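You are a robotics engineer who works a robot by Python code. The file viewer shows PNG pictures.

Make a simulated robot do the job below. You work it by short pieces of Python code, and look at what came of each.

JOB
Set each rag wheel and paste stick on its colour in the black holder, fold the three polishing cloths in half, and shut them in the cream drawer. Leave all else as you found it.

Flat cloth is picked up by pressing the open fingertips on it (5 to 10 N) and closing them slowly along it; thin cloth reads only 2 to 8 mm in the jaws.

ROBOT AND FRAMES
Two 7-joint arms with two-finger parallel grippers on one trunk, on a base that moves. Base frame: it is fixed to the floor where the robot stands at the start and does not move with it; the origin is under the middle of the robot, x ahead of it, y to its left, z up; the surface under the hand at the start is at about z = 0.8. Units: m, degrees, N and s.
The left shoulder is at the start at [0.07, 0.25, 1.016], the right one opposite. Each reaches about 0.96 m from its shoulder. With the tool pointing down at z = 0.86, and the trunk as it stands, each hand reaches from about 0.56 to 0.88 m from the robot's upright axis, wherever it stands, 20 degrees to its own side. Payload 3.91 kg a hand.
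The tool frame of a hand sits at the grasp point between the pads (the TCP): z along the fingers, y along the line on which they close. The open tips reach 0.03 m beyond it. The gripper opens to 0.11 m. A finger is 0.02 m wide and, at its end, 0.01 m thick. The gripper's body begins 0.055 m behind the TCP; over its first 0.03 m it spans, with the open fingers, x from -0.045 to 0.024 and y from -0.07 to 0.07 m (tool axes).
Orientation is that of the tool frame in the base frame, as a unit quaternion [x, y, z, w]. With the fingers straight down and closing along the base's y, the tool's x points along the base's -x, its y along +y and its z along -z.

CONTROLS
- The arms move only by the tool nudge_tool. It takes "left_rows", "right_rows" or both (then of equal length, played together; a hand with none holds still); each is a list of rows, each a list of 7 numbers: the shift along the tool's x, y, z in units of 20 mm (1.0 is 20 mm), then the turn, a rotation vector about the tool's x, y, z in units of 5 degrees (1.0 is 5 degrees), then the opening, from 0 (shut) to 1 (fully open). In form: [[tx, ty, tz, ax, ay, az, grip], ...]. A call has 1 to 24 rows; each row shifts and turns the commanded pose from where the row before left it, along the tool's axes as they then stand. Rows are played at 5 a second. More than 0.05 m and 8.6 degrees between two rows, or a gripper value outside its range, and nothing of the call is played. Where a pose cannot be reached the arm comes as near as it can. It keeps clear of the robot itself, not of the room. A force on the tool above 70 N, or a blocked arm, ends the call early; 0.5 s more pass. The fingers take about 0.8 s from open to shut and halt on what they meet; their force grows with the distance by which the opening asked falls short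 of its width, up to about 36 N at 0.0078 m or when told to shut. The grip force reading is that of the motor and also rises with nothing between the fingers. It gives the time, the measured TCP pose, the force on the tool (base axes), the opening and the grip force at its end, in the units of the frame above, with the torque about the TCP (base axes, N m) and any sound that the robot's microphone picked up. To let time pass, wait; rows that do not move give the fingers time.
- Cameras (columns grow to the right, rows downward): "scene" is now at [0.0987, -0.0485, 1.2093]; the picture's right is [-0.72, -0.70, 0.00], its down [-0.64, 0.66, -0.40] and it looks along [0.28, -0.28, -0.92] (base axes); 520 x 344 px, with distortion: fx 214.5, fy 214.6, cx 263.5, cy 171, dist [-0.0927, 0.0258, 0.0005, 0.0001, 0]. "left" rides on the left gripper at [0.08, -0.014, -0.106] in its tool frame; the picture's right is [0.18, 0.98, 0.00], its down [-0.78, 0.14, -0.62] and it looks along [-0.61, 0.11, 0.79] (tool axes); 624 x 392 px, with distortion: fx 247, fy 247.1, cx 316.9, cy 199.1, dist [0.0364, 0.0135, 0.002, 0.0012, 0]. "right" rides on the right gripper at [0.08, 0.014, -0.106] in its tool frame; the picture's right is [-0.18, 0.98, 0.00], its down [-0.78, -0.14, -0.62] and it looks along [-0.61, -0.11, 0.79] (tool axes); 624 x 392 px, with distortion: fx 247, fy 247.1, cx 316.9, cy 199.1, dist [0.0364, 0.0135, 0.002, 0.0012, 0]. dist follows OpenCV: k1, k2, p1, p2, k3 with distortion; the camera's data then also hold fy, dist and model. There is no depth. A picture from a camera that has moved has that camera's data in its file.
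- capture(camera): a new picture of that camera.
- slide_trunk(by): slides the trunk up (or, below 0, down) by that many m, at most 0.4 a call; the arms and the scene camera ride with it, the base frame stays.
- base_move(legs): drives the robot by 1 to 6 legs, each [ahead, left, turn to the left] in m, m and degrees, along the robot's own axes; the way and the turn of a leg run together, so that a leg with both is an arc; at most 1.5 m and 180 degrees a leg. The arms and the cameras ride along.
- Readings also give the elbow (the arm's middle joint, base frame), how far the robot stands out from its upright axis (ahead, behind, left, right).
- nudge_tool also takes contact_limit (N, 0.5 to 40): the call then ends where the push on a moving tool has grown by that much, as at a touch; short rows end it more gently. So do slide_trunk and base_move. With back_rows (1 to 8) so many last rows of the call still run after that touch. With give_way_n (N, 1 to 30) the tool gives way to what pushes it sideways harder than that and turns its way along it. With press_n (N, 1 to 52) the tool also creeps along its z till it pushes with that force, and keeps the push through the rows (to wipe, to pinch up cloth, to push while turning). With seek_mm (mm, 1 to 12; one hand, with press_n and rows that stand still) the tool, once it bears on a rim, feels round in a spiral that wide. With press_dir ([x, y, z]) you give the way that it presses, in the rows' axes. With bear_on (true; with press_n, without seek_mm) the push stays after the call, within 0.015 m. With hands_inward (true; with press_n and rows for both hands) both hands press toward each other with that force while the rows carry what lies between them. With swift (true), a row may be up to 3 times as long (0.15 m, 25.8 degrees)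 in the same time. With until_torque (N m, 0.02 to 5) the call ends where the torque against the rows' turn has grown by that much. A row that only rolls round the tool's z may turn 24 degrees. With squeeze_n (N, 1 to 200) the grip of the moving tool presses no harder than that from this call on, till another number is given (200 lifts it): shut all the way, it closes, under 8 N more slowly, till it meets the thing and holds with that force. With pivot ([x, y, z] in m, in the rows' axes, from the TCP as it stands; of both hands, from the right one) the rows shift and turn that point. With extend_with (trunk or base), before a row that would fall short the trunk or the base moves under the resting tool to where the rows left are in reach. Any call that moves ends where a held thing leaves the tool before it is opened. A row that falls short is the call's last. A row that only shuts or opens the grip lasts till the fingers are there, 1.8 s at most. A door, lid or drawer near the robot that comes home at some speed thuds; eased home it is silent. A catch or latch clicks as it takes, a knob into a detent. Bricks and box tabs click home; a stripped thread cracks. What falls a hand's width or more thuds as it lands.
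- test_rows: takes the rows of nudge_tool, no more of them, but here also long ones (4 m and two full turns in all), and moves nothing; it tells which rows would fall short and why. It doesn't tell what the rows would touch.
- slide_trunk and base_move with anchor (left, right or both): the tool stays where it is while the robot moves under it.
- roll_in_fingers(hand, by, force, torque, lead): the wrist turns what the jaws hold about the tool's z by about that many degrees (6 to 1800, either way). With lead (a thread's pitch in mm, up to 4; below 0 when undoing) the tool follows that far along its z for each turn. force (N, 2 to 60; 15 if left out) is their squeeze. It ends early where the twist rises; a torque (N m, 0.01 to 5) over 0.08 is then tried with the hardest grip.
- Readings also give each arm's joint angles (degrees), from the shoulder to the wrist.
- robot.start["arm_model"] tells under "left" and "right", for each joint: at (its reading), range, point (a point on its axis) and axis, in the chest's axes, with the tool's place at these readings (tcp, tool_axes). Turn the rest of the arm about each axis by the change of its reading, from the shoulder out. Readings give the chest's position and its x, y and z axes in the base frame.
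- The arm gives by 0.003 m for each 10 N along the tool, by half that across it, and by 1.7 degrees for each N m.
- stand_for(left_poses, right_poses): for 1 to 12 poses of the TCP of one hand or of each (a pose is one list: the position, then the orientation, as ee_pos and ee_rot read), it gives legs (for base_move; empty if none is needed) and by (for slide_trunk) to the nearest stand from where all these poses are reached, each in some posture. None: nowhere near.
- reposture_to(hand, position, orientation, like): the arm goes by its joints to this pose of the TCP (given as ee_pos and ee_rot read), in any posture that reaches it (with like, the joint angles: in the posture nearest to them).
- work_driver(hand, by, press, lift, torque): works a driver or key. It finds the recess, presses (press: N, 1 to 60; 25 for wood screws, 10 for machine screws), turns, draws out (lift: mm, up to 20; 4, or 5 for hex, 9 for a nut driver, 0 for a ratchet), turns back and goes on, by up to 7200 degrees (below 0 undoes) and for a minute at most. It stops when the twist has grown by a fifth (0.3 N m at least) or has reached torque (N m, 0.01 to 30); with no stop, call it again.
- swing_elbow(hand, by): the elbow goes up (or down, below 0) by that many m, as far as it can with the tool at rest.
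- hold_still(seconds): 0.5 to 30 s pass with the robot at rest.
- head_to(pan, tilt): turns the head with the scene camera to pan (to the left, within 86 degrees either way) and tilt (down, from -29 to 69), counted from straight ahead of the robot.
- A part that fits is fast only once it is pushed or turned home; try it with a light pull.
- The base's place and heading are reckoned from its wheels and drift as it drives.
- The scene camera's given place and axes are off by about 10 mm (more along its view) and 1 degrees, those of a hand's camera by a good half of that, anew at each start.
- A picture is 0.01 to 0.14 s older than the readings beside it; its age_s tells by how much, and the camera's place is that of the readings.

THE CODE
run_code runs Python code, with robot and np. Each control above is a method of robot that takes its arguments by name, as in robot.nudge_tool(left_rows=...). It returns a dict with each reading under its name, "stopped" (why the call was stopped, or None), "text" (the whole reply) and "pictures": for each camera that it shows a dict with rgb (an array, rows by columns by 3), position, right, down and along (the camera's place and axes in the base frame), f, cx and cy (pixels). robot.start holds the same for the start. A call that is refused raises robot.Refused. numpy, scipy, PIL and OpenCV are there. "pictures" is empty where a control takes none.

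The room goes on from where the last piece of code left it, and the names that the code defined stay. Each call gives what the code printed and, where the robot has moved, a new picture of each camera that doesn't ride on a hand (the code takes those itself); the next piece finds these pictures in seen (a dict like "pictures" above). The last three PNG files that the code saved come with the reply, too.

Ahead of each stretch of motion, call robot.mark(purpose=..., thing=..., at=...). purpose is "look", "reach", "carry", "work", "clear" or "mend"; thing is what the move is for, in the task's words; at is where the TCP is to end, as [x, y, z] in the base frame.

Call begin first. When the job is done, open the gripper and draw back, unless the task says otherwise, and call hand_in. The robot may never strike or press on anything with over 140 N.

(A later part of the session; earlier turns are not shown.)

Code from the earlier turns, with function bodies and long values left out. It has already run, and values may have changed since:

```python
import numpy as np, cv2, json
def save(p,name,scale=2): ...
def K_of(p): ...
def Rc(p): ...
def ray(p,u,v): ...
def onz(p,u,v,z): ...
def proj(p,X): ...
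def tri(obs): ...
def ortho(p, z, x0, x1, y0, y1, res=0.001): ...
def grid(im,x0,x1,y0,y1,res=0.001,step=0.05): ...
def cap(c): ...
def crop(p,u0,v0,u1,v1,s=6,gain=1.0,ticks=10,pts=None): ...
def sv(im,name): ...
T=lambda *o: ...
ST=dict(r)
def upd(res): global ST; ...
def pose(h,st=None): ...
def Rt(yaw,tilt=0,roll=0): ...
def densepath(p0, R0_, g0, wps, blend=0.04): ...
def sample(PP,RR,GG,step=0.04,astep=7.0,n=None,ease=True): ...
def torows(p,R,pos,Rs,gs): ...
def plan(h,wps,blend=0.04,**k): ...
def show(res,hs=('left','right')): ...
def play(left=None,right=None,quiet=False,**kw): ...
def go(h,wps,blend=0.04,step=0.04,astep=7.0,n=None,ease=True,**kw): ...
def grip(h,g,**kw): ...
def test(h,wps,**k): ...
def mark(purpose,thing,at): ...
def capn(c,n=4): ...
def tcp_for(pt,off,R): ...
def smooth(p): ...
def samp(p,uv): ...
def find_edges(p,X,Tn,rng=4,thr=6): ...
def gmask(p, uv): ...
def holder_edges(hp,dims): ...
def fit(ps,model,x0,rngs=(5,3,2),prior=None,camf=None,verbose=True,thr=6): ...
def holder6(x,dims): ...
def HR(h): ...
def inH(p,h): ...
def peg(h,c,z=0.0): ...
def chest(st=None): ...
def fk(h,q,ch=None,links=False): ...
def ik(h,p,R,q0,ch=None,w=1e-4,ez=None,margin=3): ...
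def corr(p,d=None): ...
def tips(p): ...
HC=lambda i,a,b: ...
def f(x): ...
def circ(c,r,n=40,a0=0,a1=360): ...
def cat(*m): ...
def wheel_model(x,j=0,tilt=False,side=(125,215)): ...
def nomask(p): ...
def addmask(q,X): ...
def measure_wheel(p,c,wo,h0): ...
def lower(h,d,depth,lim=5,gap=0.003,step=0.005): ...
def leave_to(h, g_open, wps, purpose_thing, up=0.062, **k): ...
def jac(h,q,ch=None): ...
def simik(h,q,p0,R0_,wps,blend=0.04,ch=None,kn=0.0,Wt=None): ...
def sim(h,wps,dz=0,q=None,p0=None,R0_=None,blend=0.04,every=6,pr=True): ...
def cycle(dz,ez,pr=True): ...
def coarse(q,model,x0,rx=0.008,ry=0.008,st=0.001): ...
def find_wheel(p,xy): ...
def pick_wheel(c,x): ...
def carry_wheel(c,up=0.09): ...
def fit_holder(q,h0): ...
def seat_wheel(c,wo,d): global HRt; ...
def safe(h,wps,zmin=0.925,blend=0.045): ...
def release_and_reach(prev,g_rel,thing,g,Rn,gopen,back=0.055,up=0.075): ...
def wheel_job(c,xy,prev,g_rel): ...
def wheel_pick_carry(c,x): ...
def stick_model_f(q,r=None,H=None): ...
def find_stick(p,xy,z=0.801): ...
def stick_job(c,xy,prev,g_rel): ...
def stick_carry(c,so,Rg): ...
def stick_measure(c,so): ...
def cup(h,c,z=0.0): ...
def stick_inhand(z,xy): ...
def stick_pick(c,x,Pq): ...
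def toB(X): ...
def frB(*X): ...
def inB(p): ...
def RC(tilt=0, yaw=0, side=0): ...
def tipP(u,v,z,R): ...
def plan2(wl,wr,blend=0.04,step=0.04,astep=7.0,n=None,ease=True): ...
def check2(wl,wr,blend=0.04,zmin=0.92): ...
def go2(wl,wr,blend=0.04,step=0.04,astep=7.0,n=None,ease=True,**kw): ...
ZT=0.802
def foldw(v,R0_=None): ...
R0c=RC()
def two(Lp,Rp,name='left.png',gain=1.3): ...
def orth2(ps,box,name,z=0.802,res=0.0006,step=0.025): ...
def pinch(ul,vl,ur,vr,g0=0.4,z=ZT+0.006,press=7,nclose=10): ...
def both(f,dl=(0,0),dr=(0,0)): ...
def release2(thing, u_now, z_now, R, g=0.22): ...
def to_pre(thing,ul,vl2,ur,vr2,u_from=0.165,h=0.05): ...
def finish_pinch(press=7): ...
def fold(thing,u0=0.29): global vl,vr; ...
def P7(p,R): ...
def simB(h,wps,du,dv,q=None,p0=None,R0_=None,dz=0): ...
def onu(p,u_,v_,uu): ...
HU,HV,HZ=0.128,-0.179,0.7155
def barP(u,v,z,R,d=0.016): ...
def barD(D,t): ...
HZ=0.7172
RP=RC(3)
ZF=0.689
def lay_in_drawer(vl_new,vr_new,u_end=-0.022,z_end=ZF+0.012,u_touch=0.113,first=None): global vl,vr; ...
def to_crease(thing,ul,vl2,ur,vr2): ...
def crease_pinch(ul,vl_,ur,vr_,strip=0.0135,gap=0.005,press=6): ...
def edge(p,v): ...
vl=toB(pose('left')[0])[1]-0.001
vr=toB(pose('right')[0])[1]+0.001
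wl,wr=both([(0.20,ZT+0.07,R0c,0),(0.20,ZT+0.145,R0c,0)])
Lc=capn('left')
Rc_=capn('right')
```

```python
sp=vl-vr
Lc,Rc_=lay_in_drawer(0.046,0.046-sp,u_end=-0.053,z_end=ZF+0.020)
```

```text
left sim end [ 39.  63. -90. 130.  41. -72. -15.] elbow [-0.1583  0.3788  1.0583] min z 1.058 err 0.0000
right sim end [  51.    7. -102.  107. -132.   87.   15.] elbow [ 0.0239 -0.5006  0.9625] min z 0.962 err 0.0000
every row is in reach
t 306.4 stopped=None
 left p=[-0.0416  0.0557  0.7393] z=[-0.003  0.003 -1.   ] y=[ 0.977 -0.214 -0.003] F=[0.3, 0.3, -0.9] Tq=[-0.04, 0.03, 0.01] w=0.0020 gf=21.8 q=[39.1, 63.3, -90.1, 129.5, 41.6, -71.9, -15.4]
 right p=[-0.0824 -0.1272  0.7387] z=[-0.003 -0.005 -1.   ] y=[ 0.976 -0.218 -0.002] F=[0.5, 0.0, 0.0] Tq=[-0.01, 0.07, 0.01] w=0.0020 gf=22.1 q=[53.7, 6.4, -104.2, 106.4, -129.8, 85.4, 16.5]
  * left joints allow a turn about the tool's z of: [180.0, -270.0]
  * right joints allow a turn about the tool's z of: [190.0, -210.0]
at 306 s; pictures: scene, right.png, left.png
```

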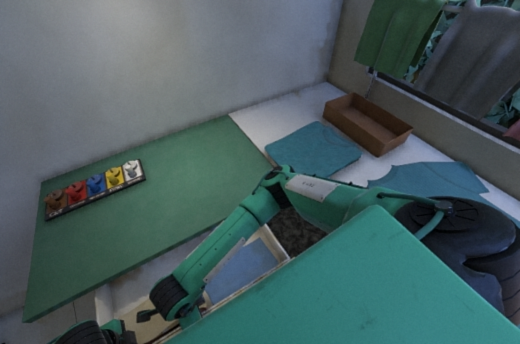

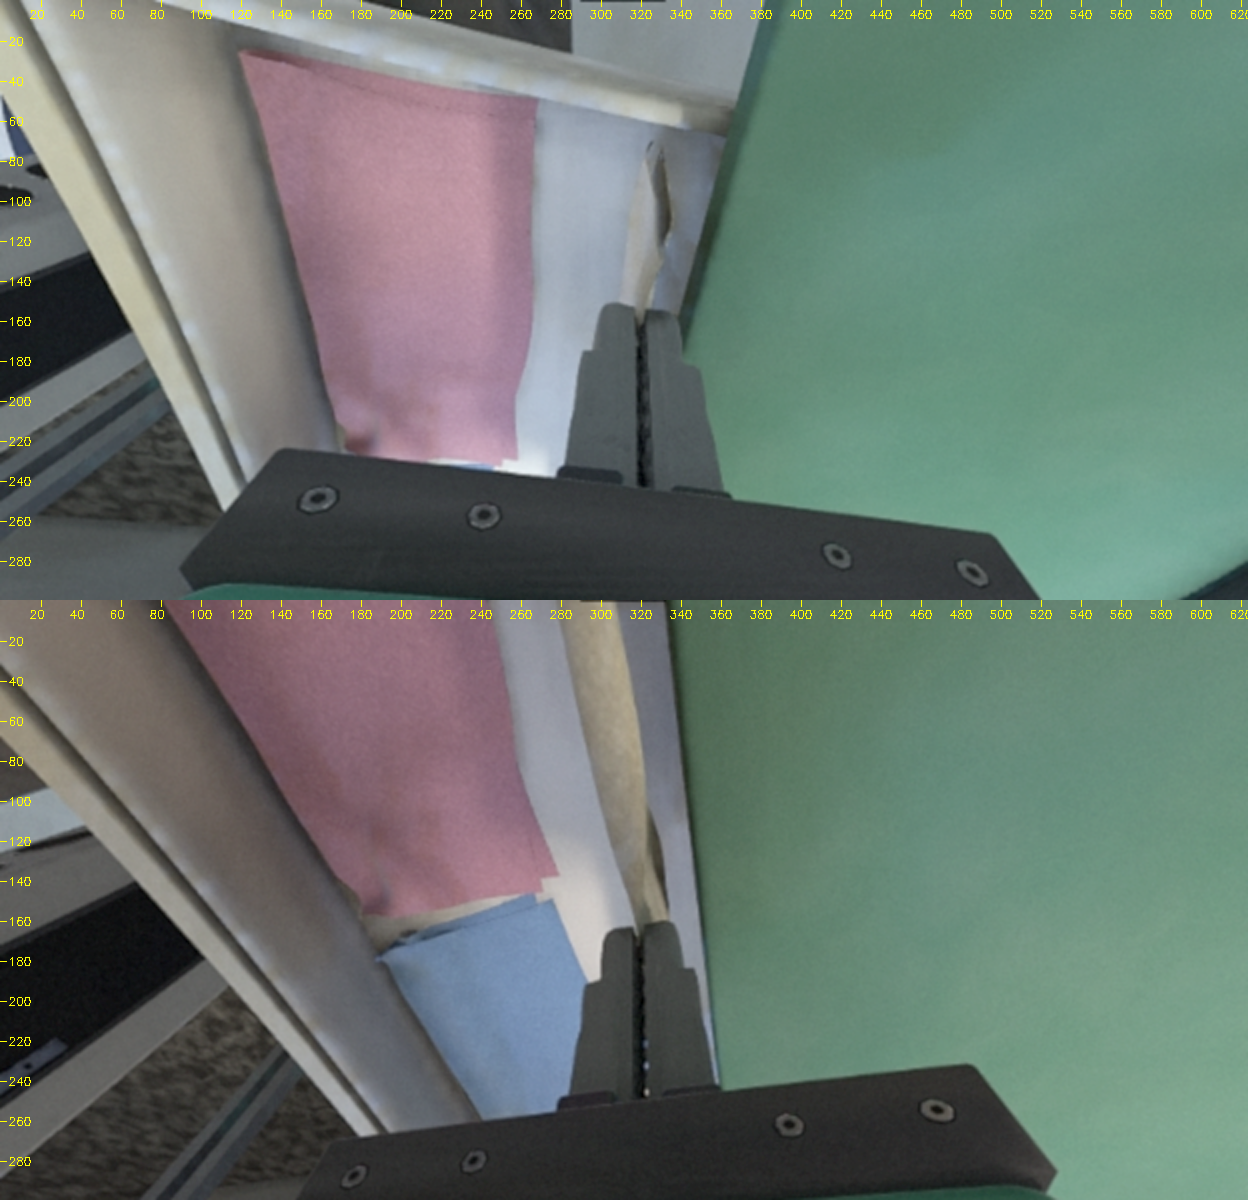

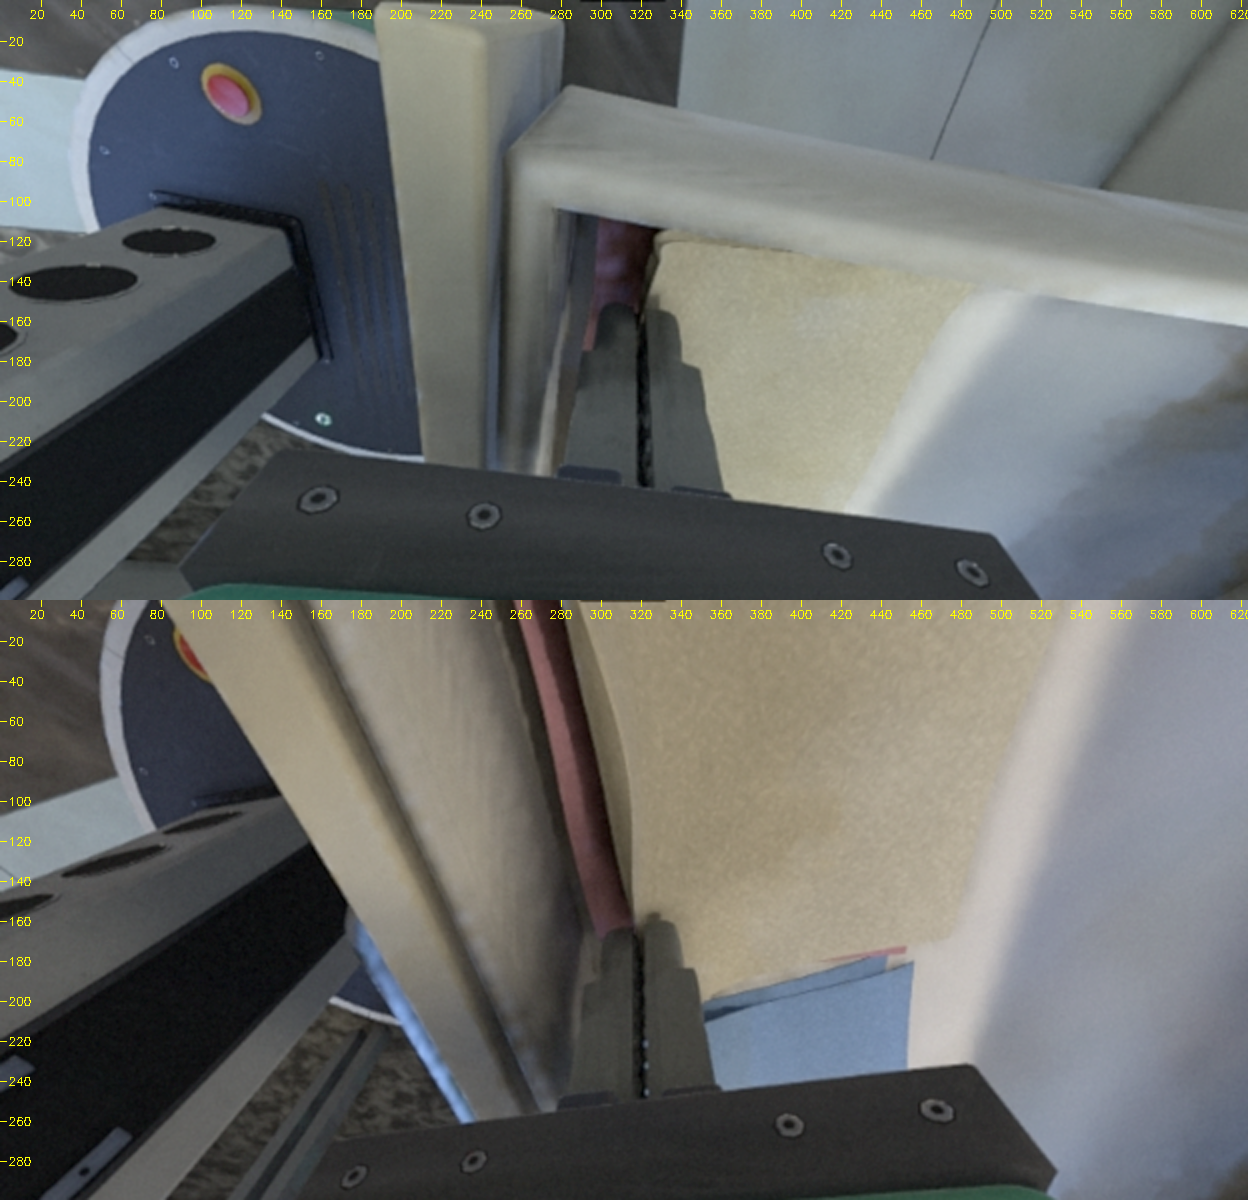

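```python
mark("clear","cream polishing cloth",tipP(-0.01,vl,ZF+0.135,R0c))
wl,wr=both([(-0.053+0.010,ZF+0.021,R0c,0.2)])
res=go2(wl,wr,n=2,ease=False,quiet=True,squeeze_n=200)
wl,wr=both([(-0.042,ZF+0.06,R0c,0.2),(-0.01,ZF+0.135,R0c,0.22)])
assert check2(wl,wr,zmin=0.88)
res=go2(wl,wr,step=0.025)
Lc=capn('left');Rc_=capn('right'); two(Lc,Rc_)
orth2([Lc,Rc_],(-0.12,0.14,-0.25,0.13),'right.png',z=ZF+0.006)
```

```text
left sim end [ 51.  66. -82. 137.  59. -83. -18.] elbow [-0.1422  0.3879  1.1027] min z 1.063 err 0.0000
right sim end [  63.    7.  -94.  113. -118.   93.   15.] elbow [ 0.0687 -0.5028  1.0324] min z 0.982 err 0.0000
every row is in reach
t 308.9 stopped=None
 left p=[0.0003 0.0469 0.8546] z=[ 0.003 -0.    -1.   ] y=[ 0.977 -0.211  0.003] F=[0.3, 0.4, -0.7] Tq=[-0.06, 0.04, 0.0] w=0.0250 gf=0.1 q=[51.8, 66.7, -82.7, 137.2, 58.8, -82.2, -17.8]
 right p=[-0.0404 -0.138   0.8535] z=[ 0.     0.003 -1.   ] y=[ 0.976 -0.218 -0.   ] F=[0.4, 0.0, -0.3] Tq=[-0.01, 0.07, 0.0] w=0.0250 gf=0.1 q=[63.0, 7.5, -94.2, 113.0, -117.9, 93.3, 15.7]
  * left joints allow a turn about the tool's z of: [160.0, -210.0]
  * right joints allow a turn about the tool's z of: [170.0, -200.0]
at 309 s; pictures: scene, left.png, right.png
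```

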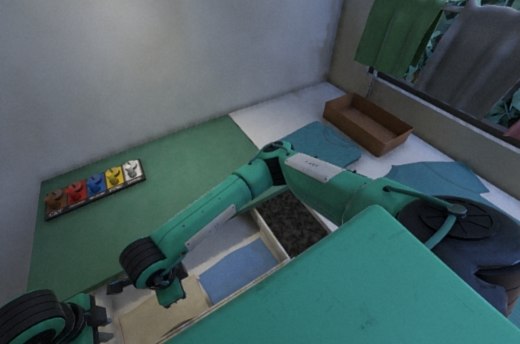

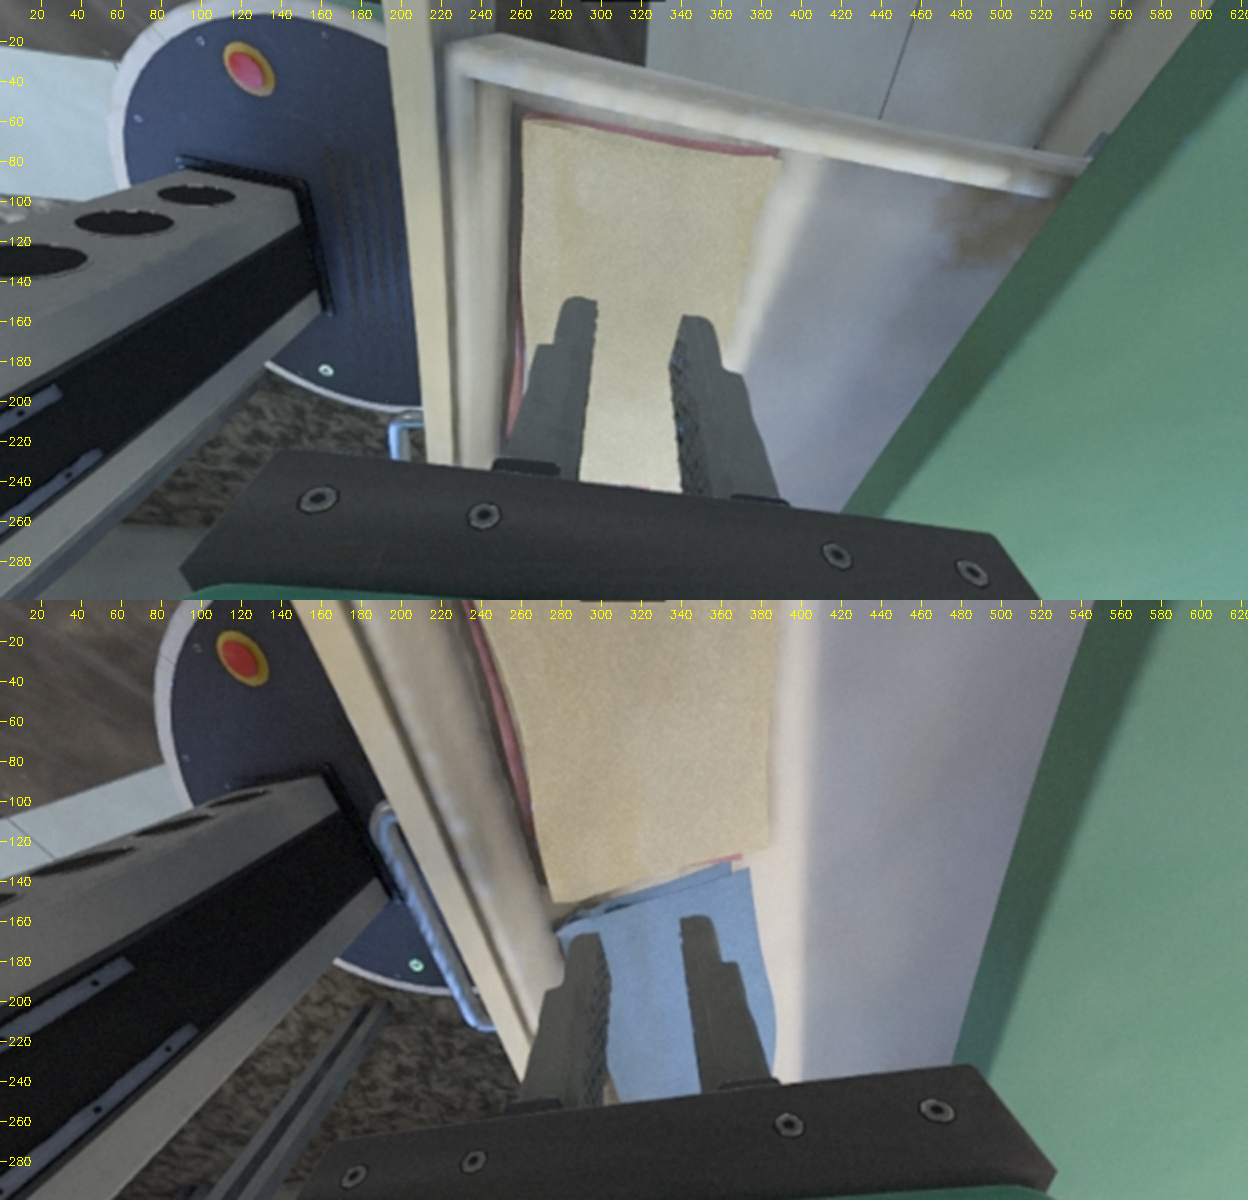

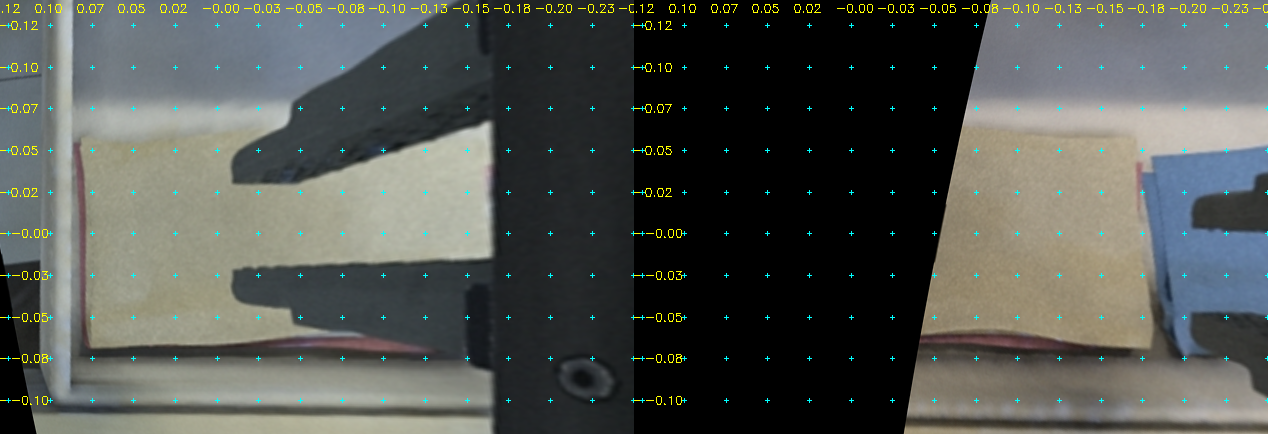

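```python
print(HU,HV,HZ)
orth2([Lc,Rc_],(-0.20,-0.04,-0.32,-0.02),'right.png',z=HZ,res=0.0004,step=0.02)
print([ (j['range']) for j in robot.start['arm_model']['right']['joints']] if 'joints' in robot.start['arm_model']['right'] else robot.start['arm_model']['right'])
```

```text
0.128 -0.179 0.7172
{'at': [32.88, 118.67, -27.09, 134.99, -67.08, 79.83, -151.96], 'range': [[-66.0, 170.0], [-23.0, 147.0], [-147.0, 147.0], [2.0, 144.0], [-164.0, 164.0], [-115.0, 115.0], [-172.0, 172.0]], 'point': [[0.0672, -0.1727, 0.0008], [0.0672, -0.2483, 0.0009], [0.0358, -0.3535, 0.0494], [-0.0182, -0.6033, 0.1655], [0.0944, -0.5637, 0.1521], [0.3125, -0.4466, 0.1071], [0.3126, -0.4471, 0.0521]], 'axis': [[0.0, -1.0, 0.0017], [-0.8383, -0.0009, -0.5451], [-0.2616, -0.8767, 0.4038], [-0.044, 0.4287, 0.9024], [0.8668, 0.4654, -0.1789], [-0.4746, 0.8802, -0.0097], [0.0025, -0.0096, -1.0]], 'slides': [False, False, False, False, False, False, False], 'tcp': [0.313, -0.4484, -0.0829], 'tool_axes': [[-1.0, -0.0052, -0.0025], [-0.0051, 0.9999, -0.0096], [0.0025, -0.0096, -1.0]]}
at 309 s; pictures: right.png
```

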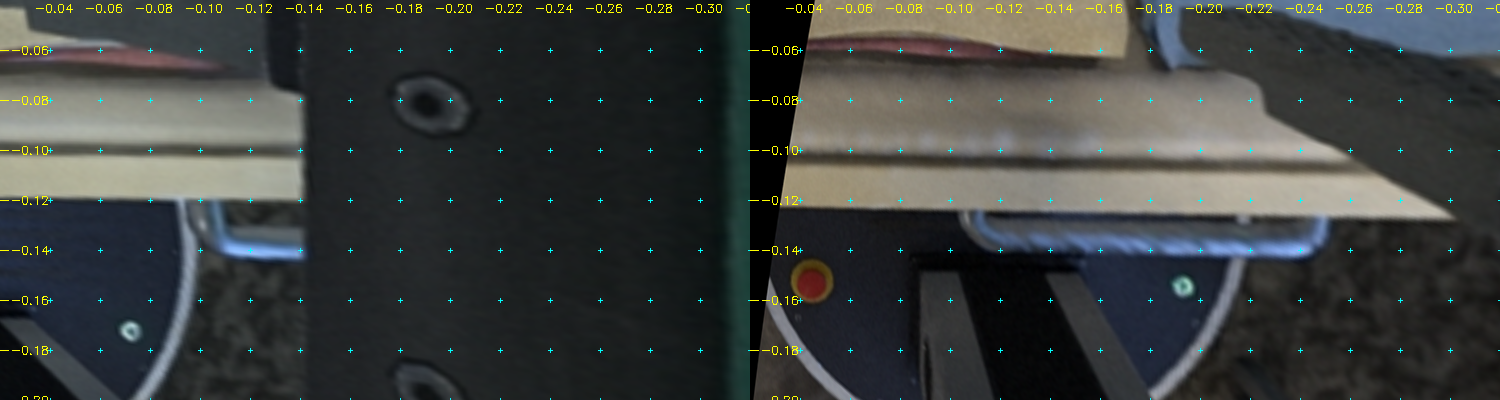

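```python
def bar(D,t,v=-0.165): return (barP(HU-D,v,HZ,RC(t)),RC(t))
def simB(h,w,every=5):
    p,R=pose(h); o=simik(h,ST[h+'_joint angles'],p,R,w,0.03)
    for a in o[::every]+[o[-1]]: print('  ',a[0].round(0),'elbowB',toB(a[1]).round(3),round(a[2],4))
for t0 in (8,15):
    P,R=bar(0.265,t0)
    appr=[(tipP(-0.13,-0.16,0.80,RC(t0*0.6)),RC(t0*0.6),0.22),(P-0.045*R[:,2],R,0.22),(P,R,0.22)]
    push=[bar(0.15,35),bar(0.05,57),bar(0.0,62)]
    print('tilt',t0); simB('right',appr+push)
    test('right',appr); test('right',appr+push)
```

```text
tilt 8
   [  63.    7.  -95.  114. -119.   93.   17.] elbowB [ 0.068 -0.504  1.029] 0.0
   [  61.    6.  -98.  118. -122.   95.   22.] elbowB [ 0.061 -0.497  1.017] 0.0
   [  59.    5. -101.  122. -127.   97.   28.] elbowB [ 0.054 -0.487  1.003] 0.0
   [  56.    3. -106.  124. -132.   99.   33.] elbowB [ 0.043 -0.475  0.987] 0.0
   [  54.    3. -111.  122. -138.   97.   35.] elbowB [ 0.032 -0.474  0.972] 0.0
   [  52.    4. -114.  118. -142.   93.   34.] elbowB [ 0.024 -0.479  0.961] 0.0
   [  53.    3. -116.  116. -147.   92.   34.] elbowB [ 0.027 -0.478  0.965] 0.0
   [  55.    3. -118.  115. -152.   94.   35.] elbowB [ 0.035 -0.474  0.975] 0.0
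   [  56.    2. -120.  113. -157.   95.   36.] elbowB [ 0.041 -0.47   0.983] 0.0
   [  58.    1. -123.  111. -162.   96.   36.] elbowB [ 0.047 -0.465  0.991] 0.0
   [  63.   -2. -129.  108. -163.   96.   42.] elbowB [ 0.064 -0.441  1.022] 0.0
   [  67.   -6. -134.  104. -164.   96.   48.] elbowB [ 0.074 -0.415  1.047] 0.0
   [  70.  -10. -140.  100. -164.   96.   54.] elbowB [ 0.078 -0.387  1.069] 0.0
   [  73.  -12. -143.   95. -164.   93.   56.] elbowB [ 0.081 -0.378  1.083] 0.0
   [  73.  -12. -144.   94. -164.   92.   56.] elbowB [ 0.081 -0.376  1.086] 0.0
every row is in reach
every row is in reach
tilt 15
   [  63.    7.  -95.  114. -119.   93.   17.] elbowB [ 0.068 -0.503  1.03 ] 0.0
   [  61.    6.  -98.  119. -124.   95.   23.] elbowB [ 0.062 -0.495  1.018] 0.0
   [  59.    4. -102.  123. -129.   98.   30.] elbowB [ 0.055 -0.481  1.005] 0.0
   [  57.    2. -108.  125. -135.  101.   36.] elbowB [ 0.045 -0.465  0.988] 0.0
   [  54.    0. -114.  123. -143.  101.   39.] elbowB [ 0.033 -0.455  0.973] 0.0
   [  53.    1. -118.  119. -148.   97.   39.] elbowB [ 0.026 -0.459  0.963] 0.0
   [  54.    1. -120.  116. -151.   95.   38.] elbowB [ 0.031 -0.462  0.969] 0.0
   [  56.    1. -122.  114. -156.   96.   38.] elbowB [ 0.041 -0.461  0.983] 0.0
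   [  58.    1. -123.  111. -160.   96.   38.] elbowB [ 0.049 -0.46   0.996] 0.0
   [  61.   -1. -126.  108. -164.   96.   40.] elbowB [ 0.058 -0.451  1.01 ] 0.0
   [  66.   -5. -133.  105. -164.   96.   47.] elbowB [ 0.072 -0.421  1.042] 0.0
   [  70.  -10. -139.  101. -164.   96.   53.] elbowB [ 0.077 -0.391  1.066] 0.0
   [  72.  -12. -143.   96. -164.   93.   55.] elbowB [ 0.081 -0.38   1.081] 0.0
   [  73.  -12. -144.   94. -164.   92.   56.] elbowB [ 0.082 -0.375  1.086] 0.0
right hand would fall short: row 4, 5 (row 4: the arm would meet the robot's body; short by 0.006 m and 1.0 degrees; another posture of the arm reaches the last pose; with extend_with the robot looks for a place from which the rows are in reach)
right hand would fall short: row 4, 5 (row 4: the arm would meet the robot's body; short by 0.008 m and 1.0 degrees; another posture of the arm reaches the last pose; with extend_with the robot looks for a place from which the rows are in reach)
at 309 s; pictures: scene
```

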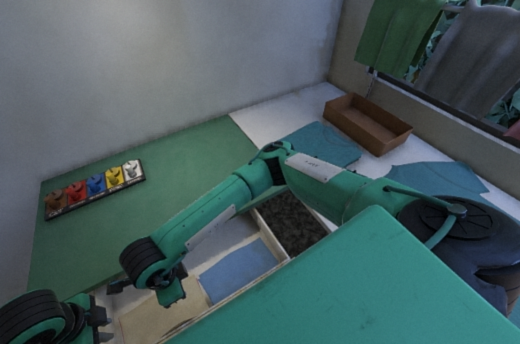

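```python
def bar(D,t): return (barP(HU-D,-0.168+0.007*(D-0.265),HZ,RC(t)),RC(t))
P,R=bar(0.265,8)
appr=[(tipP(-0.137,-0.163,0.80,RC(4)),RC(4),0.22),(P-0.04*R[:,2],R,0.22),(P,R,0.22)]
rows=plan('right',appr,0.025,step=0.028)
t=robot.test_rows(right_rows=rows)['text']; print(len(rows),t)
assert t=='every row is in reach'
mark("reach","cream drawer",P)
res=play(right=rows)
Rc_=capn('right'); sv(crop(Rc_,0,0,624,300,2,1.3,20),'right.png')
```

```text
10 every row is in reach
t 311.3 stopped=None
 right p=[-0.1724 -0.1337  0.7329] z=[ 0.131 -0.025 -0.991] y=[ 0.968 -0.211  0.133] F=[0.4, -0.1, -0.3] Tq=[0.02, 0.06, 0.0] w=0.0250 gf=0.0 q=[51.6, 4.3, -115.6, 116.9, -143.3, 90.7, 33.1]
  * right joints allow a turn about the tool's z of: [160.0, -240.0]
at 311 s; pictures: scene, right.png
```

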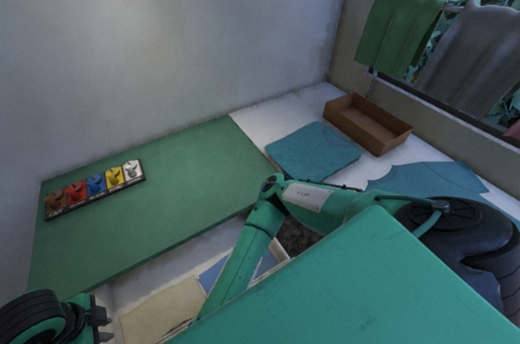

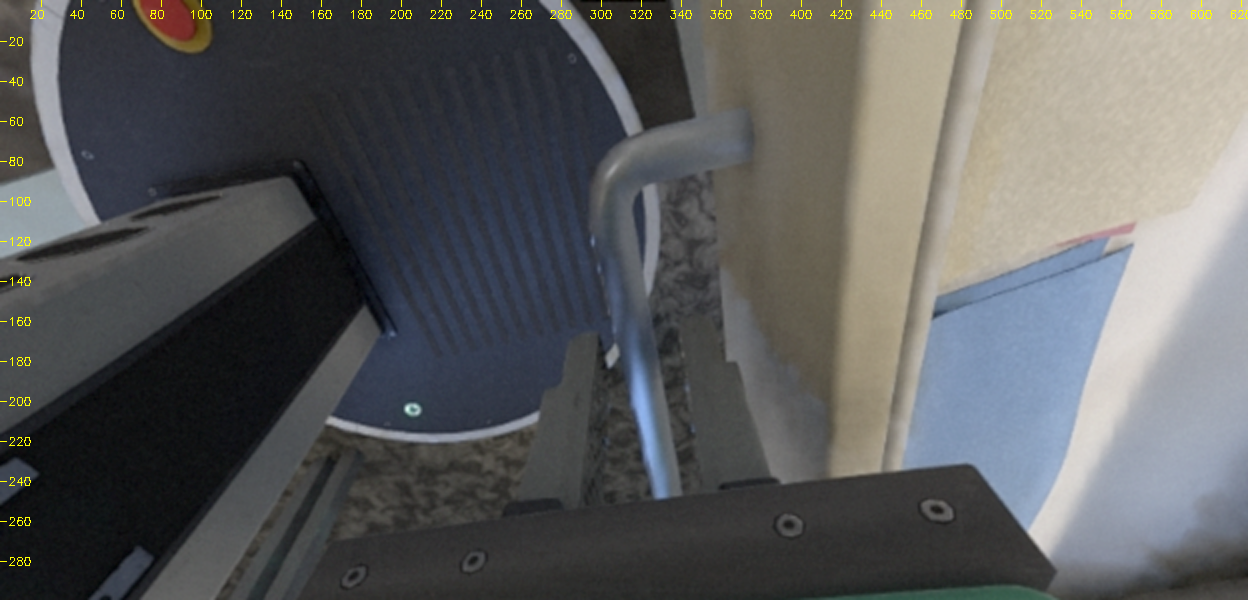

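```python
mark("work","cream drawer",bar(0,60)[0])
res=play(right=[[0,0,0,0,0,0,0]],squeeze_n=18)
push=[bar(0.15,34),bar(0.06,54),bar(0.015,60)]
rows=plan('right',push,0.04,step=0.022)
t=robot.test_rows(right_rows=rows)['text']; print(len(rows),t)
assert t=='every row is in reach' and len(rows)<=24
res=play(right=rows)
print(res['text'][-400:])
Rc_=capn('right'); Lc=capn('left'); two(Lc,Rc_)
```

```text
t 312.5 stopped=None
 right p=[-0.1726 -0.1336  0.7327] z=[ 0.137 -0.028 -0.99 ] y=[ 0.967 -0.211  0.14 ] F=[-0.6, 0.5, -0.2] Tq=[0.12, 0.02, 0.0] w=0.0121 gf=16.6 q=[51.6, 4.1, -115.8, 116.9, -143.6, 91.0, 33.3]
  * left_mean force: [0.03, 0.36, -0.74]
  * right_mean force: [-0.12, 0.27, -0.3]
  * right joints allow a turn about the tool's z of: [160.0, -240.0]
13 every row is in reach
t 315.6 stopped=None
 right p=[ 0.06   -0.1878  0.7243] z=[ 0.842 -0.187 -0.505] y=[ 0.495 -0.103  0.863] F=[-5.0, -1.7, -0.7] Tq=[0.05, 0.11, 0.04] w=0.0121 gf=16.8 q=[72.7, -10.9, -142.8, 96.8, -163.8, 92.7, 55.2]
  * right joints allow a turn about the tool's z of: [110.0, -230.0]
5.2]
right_elbow: [-0.0029, -0.3951, 1.0829]
right joints allow a turn about the tool's z of: [110.0, -230.0]
trunk travel left (down, up): [-0.649, 0.291]
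robot x, y, heading: [-0.3982, -0.1415, -12.6]
stands out: [0.51, 0.29, 0.68, 0.32]
chest position: [-0.3913, -0.14, 1.2141]
chest axes: [[0.9759, -0.2181, -0.0031], [0.2181, 0.9759, -0.0017], [0.0034, 0.001, 1.0]]
head pan, tilt: [-32.0, 47.9]
at 316 s; pictures: scene, left.png
```

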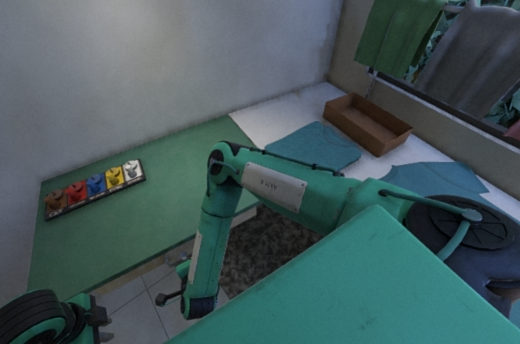

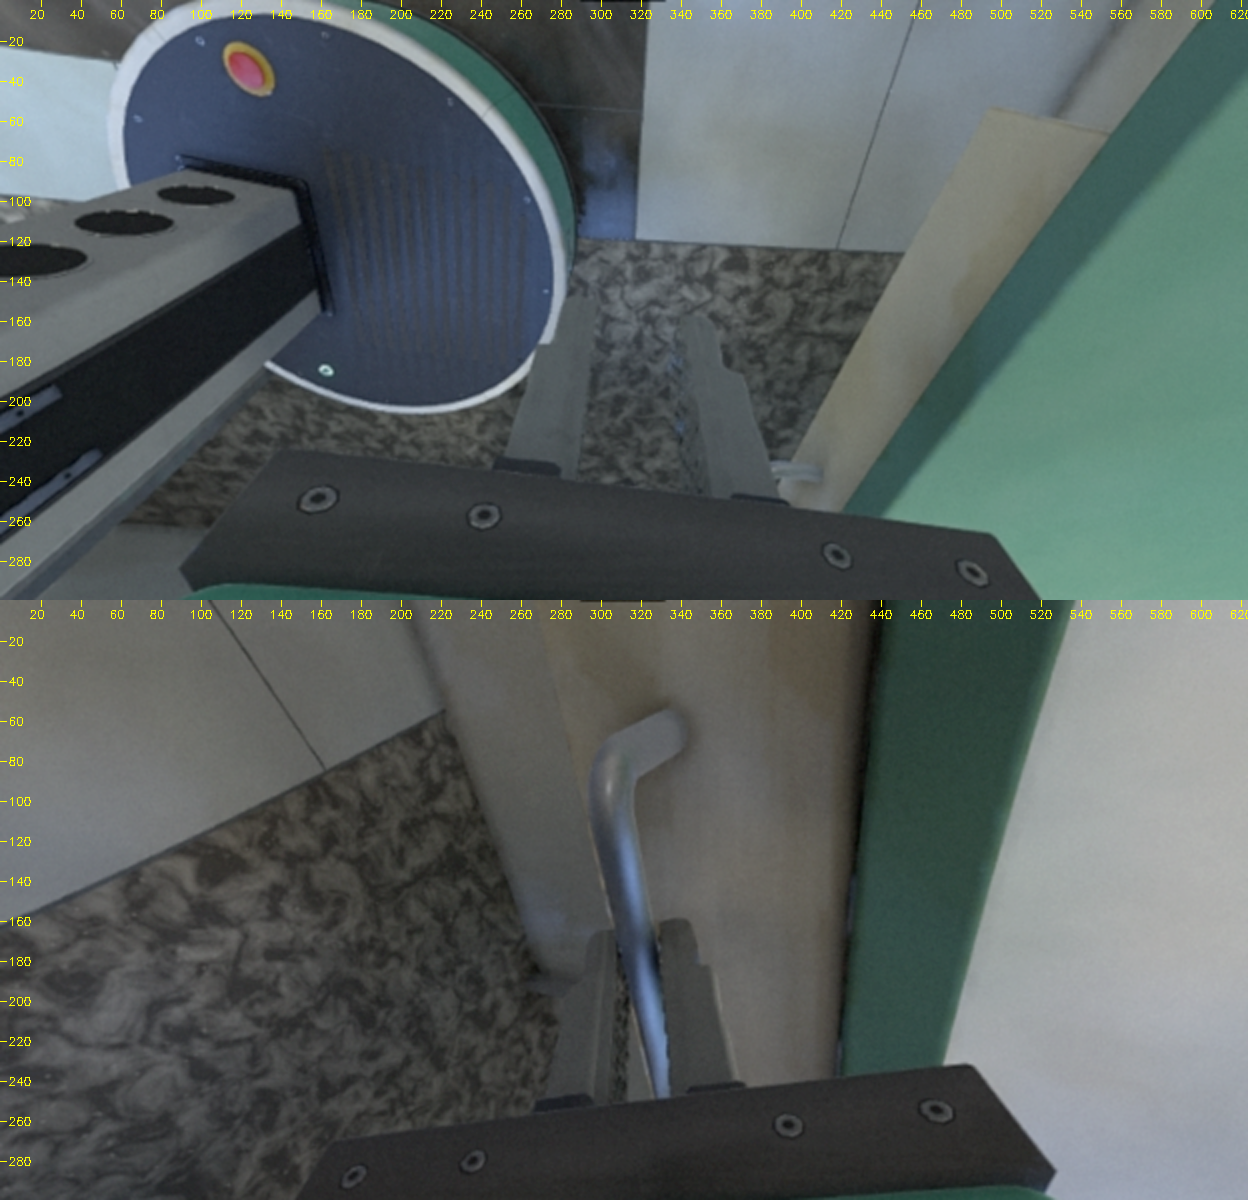

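```python
rows=plan('right',[bar(-0.010,60)],n=9,ease=False)
res=play(right=rows,contact_limit=6)
p,R=pose('right'); print('bar at',toB(p+0.016*R[:,2])); print(res['text'][:300]); print([l for l in res['text'].split('\n') if 'sound' in l.lower() or 'hear' in l.lower()])
Rc_=capn('right'); Lc=capn('left'); two(Lc,Rc_)
```

```text
t 317.6 stopped=stopped in row 8 (right hand): the force on the tool changed by as much as was asked; the commanded pose now lies on the row's line, as far along as the tool got
 right p=[ 0.0763 -0.1917  0.7241] z=[ 0.843 -0.187 -0.504] y=[ 0.493 -0.105  0.864] F=[-3.8, -3.2, -0.6] Tq=[-0.04, 0.08, -0.01] w=0.0121 gf=16.7 q=[73.4, -10.3, -142.6, 95.3, -163.9, 90.6, 54.4]
  * right joints allow a turn about the tool's z of: [110.0, -230.0]
  * heard: click
  * stopped in row 8 (right hand): the force on the tool changed by as much as was asked; the commanded pose now lies on the row's line, as far along as the tool got
bar at [ 0.1295 -0.1709  0.716 ]
t: 317.6
left_ee_pos: [0.0003, 0.0467, 0.8543]
left_ee_rot: [0.778, 0.628, 0.002, 0.001]
left_force: [0.0, 0.3, -0.5]
left_wrist_torque: [-0.05, 0.01, 0.0]
left_grip_width: 0.025
left_finger_force: 0.0
left_joint angles: [51.7, 66.7, -82.8, 137.2, 58.7, -82.1, -17.8]
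left_elbow: [-0.0569, 0.408, 1.1
['heard: click']
at 318 s; pictures: scene, left.png
```

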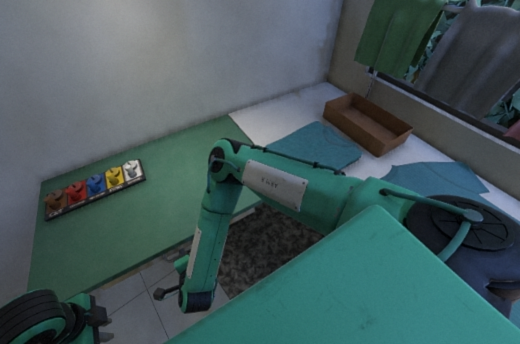

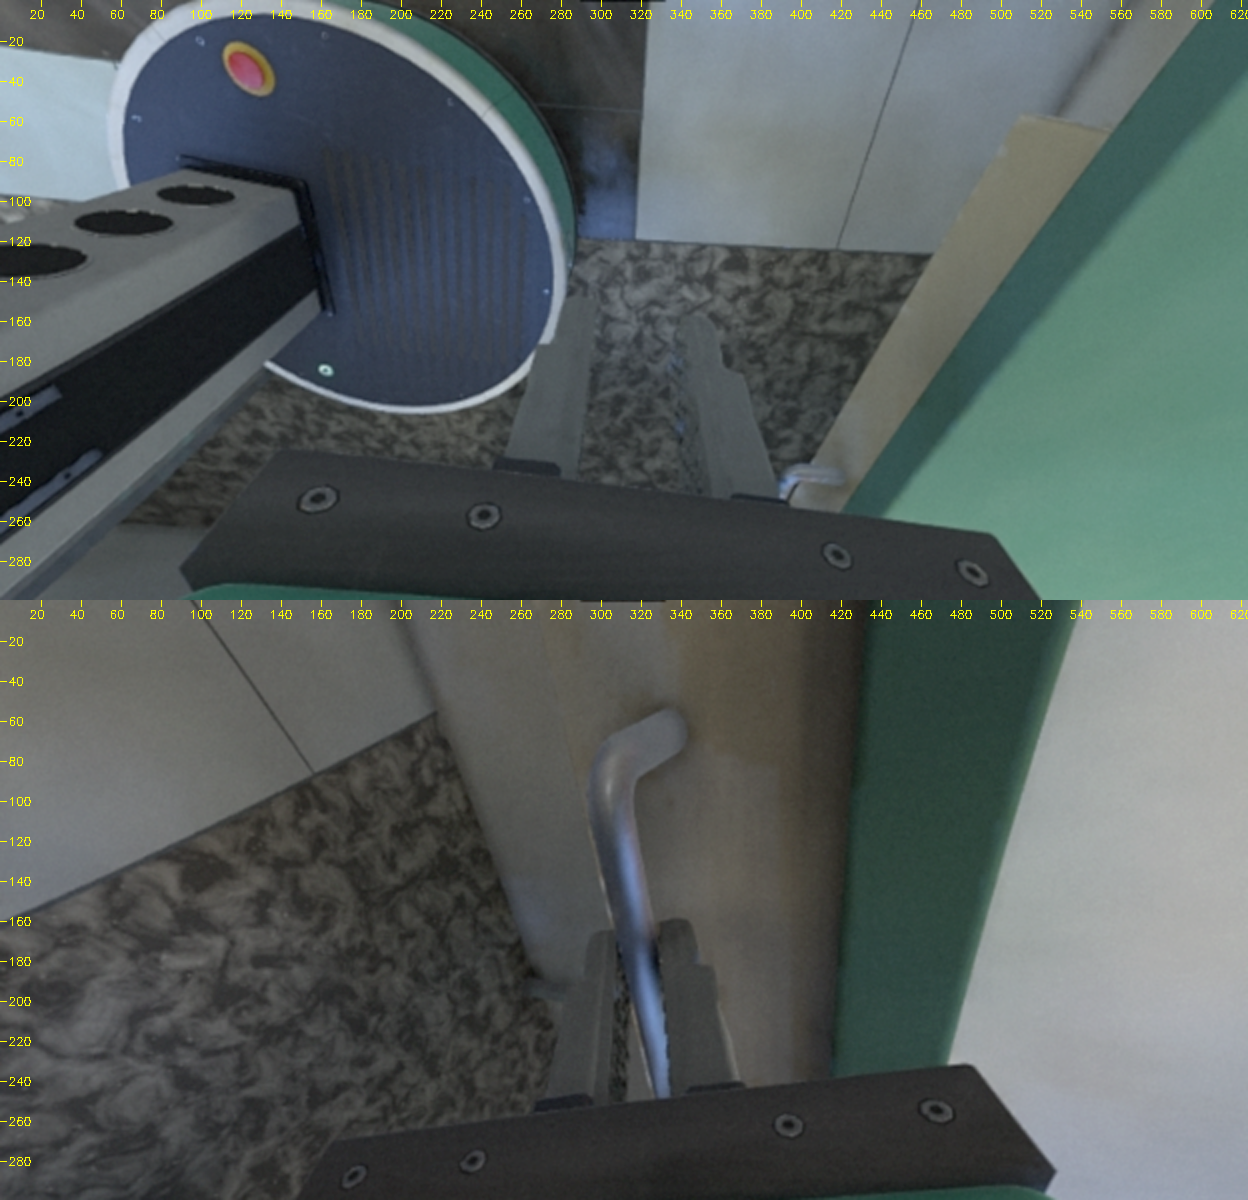

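```python
p,R=pose('right')
end=(tipP(0.01,-0.22,0.82,RC(30)),RC(30),0.7)
mark("clear","cream drawer",end[0])
rows=[[0,0,0,0,0,0,0.27]]+torows(p,R,*sample(*densepath(p,R,0.27,[(p-0.055*R[:,2],R,0.3),end],0.03),step=0.03))
lrows=[[0,0,0,0,0,0,float(g)] for g in np.linspace(0.22,0.7,len(rows)+1)[1:]]
t=robot.test_rows(left_rows=lrows,right_rows=rows)['text']; print(len(rows),t)
assert t=='every row is in reach'
res=play(left=lrows,right=rows,squeeze_n=200)
Rc_=capn('right'); Lc=capn('left'); two(Lc,Rc_)
S=capn('scene'); sv(crop(S,30,140,170,240,8,1.5,20),'right.png')
```

```text
9 every row is in reach
t 320.6 stopped=None
 left p=[0.0004 0.047  0.8541] z=[ 0.002  0.001 -1.   ] y=[ 0.977 -0.211  0.001] F=[0.2, 0.3, -0.7] Tq=[-0.04, 0.02, 0.01] w=0.0768 gf=0.1 q=[51.6, 66.6, -82.8, 137.0, 58.8, -82.2, -17.9]
 right p=[-0.0531 -0.2119  0.8468] z=[ 0.5   -0.103 -0.86 ] y=[ 0.839 -0.188  0.511] F=[-0.3, -0.1, -0.5] Tq=[0.06, -0.05, -0.01] w=0.0768 gf=0.0 q=[85.0, 2.8, -125.6, 128.7, -140.5, 88.4, 48.4]
  * left joints allow a turn about the tool's z of: [160.0, -210.0]
  * right joints allow a turn about the tool's z of: [160.0, -110.0]
at 321 s; pictures: scene, left.png, right.png
```

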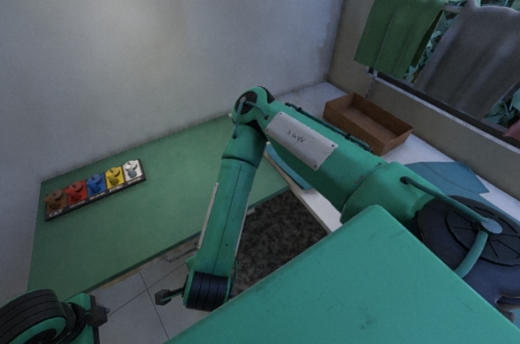

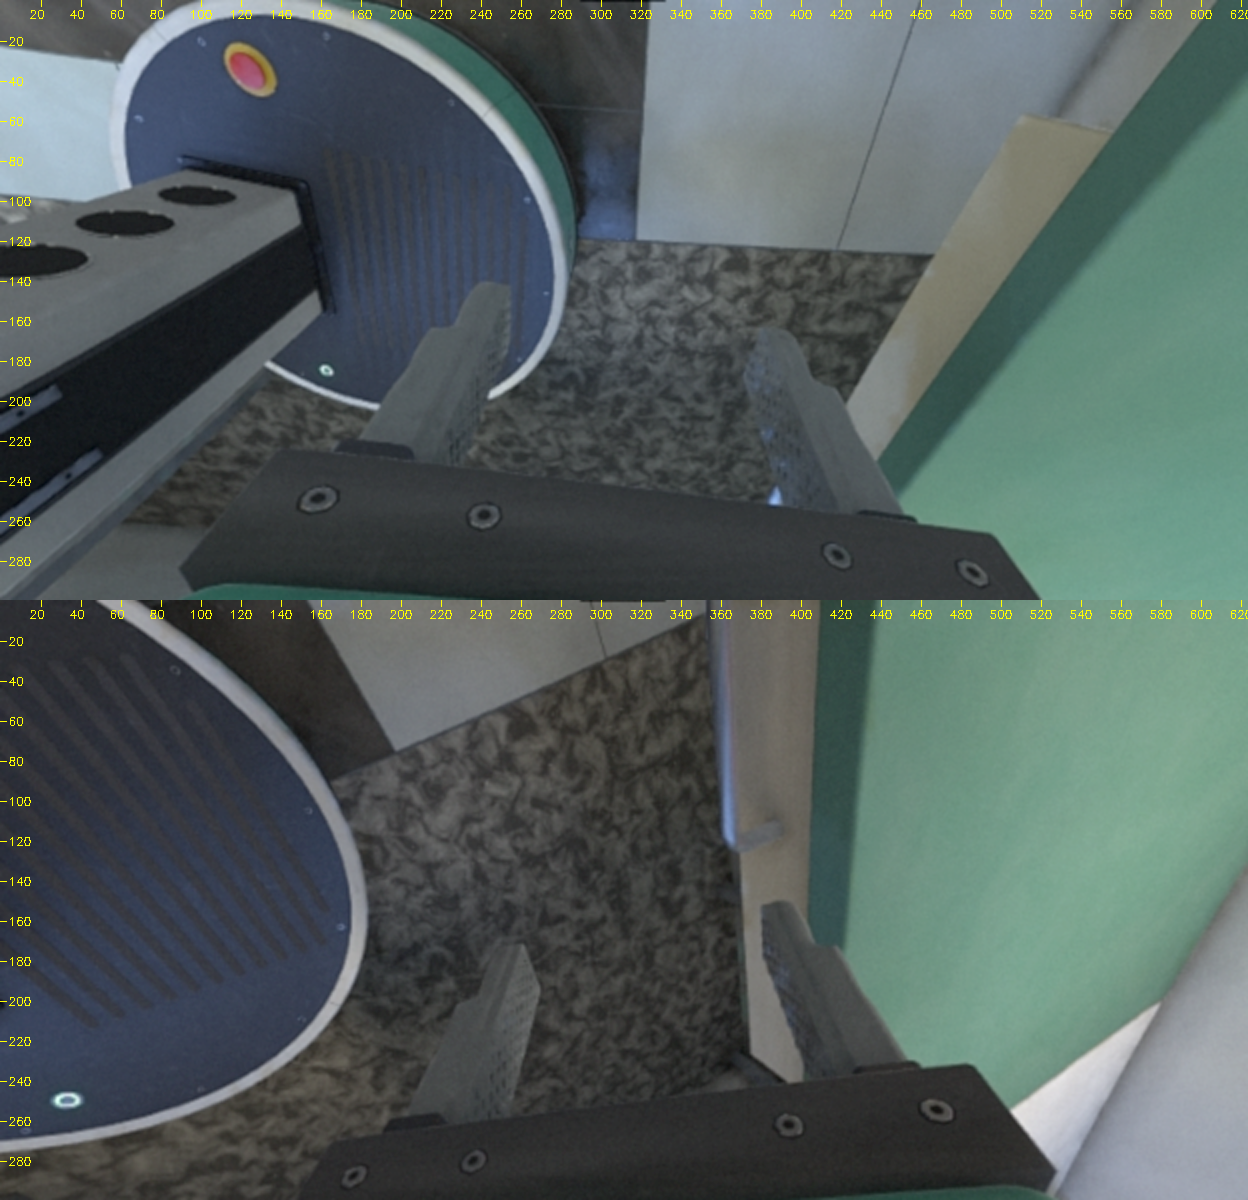

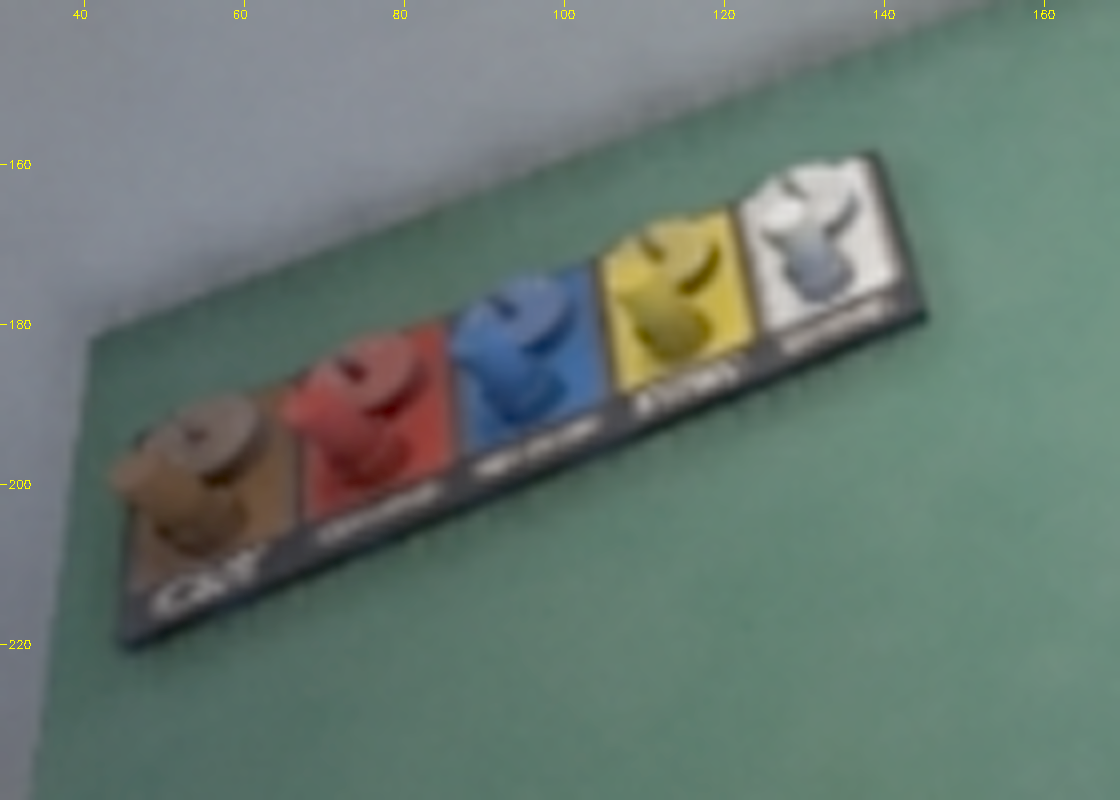

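Request:
hand_in()

```text
Handed in.
```

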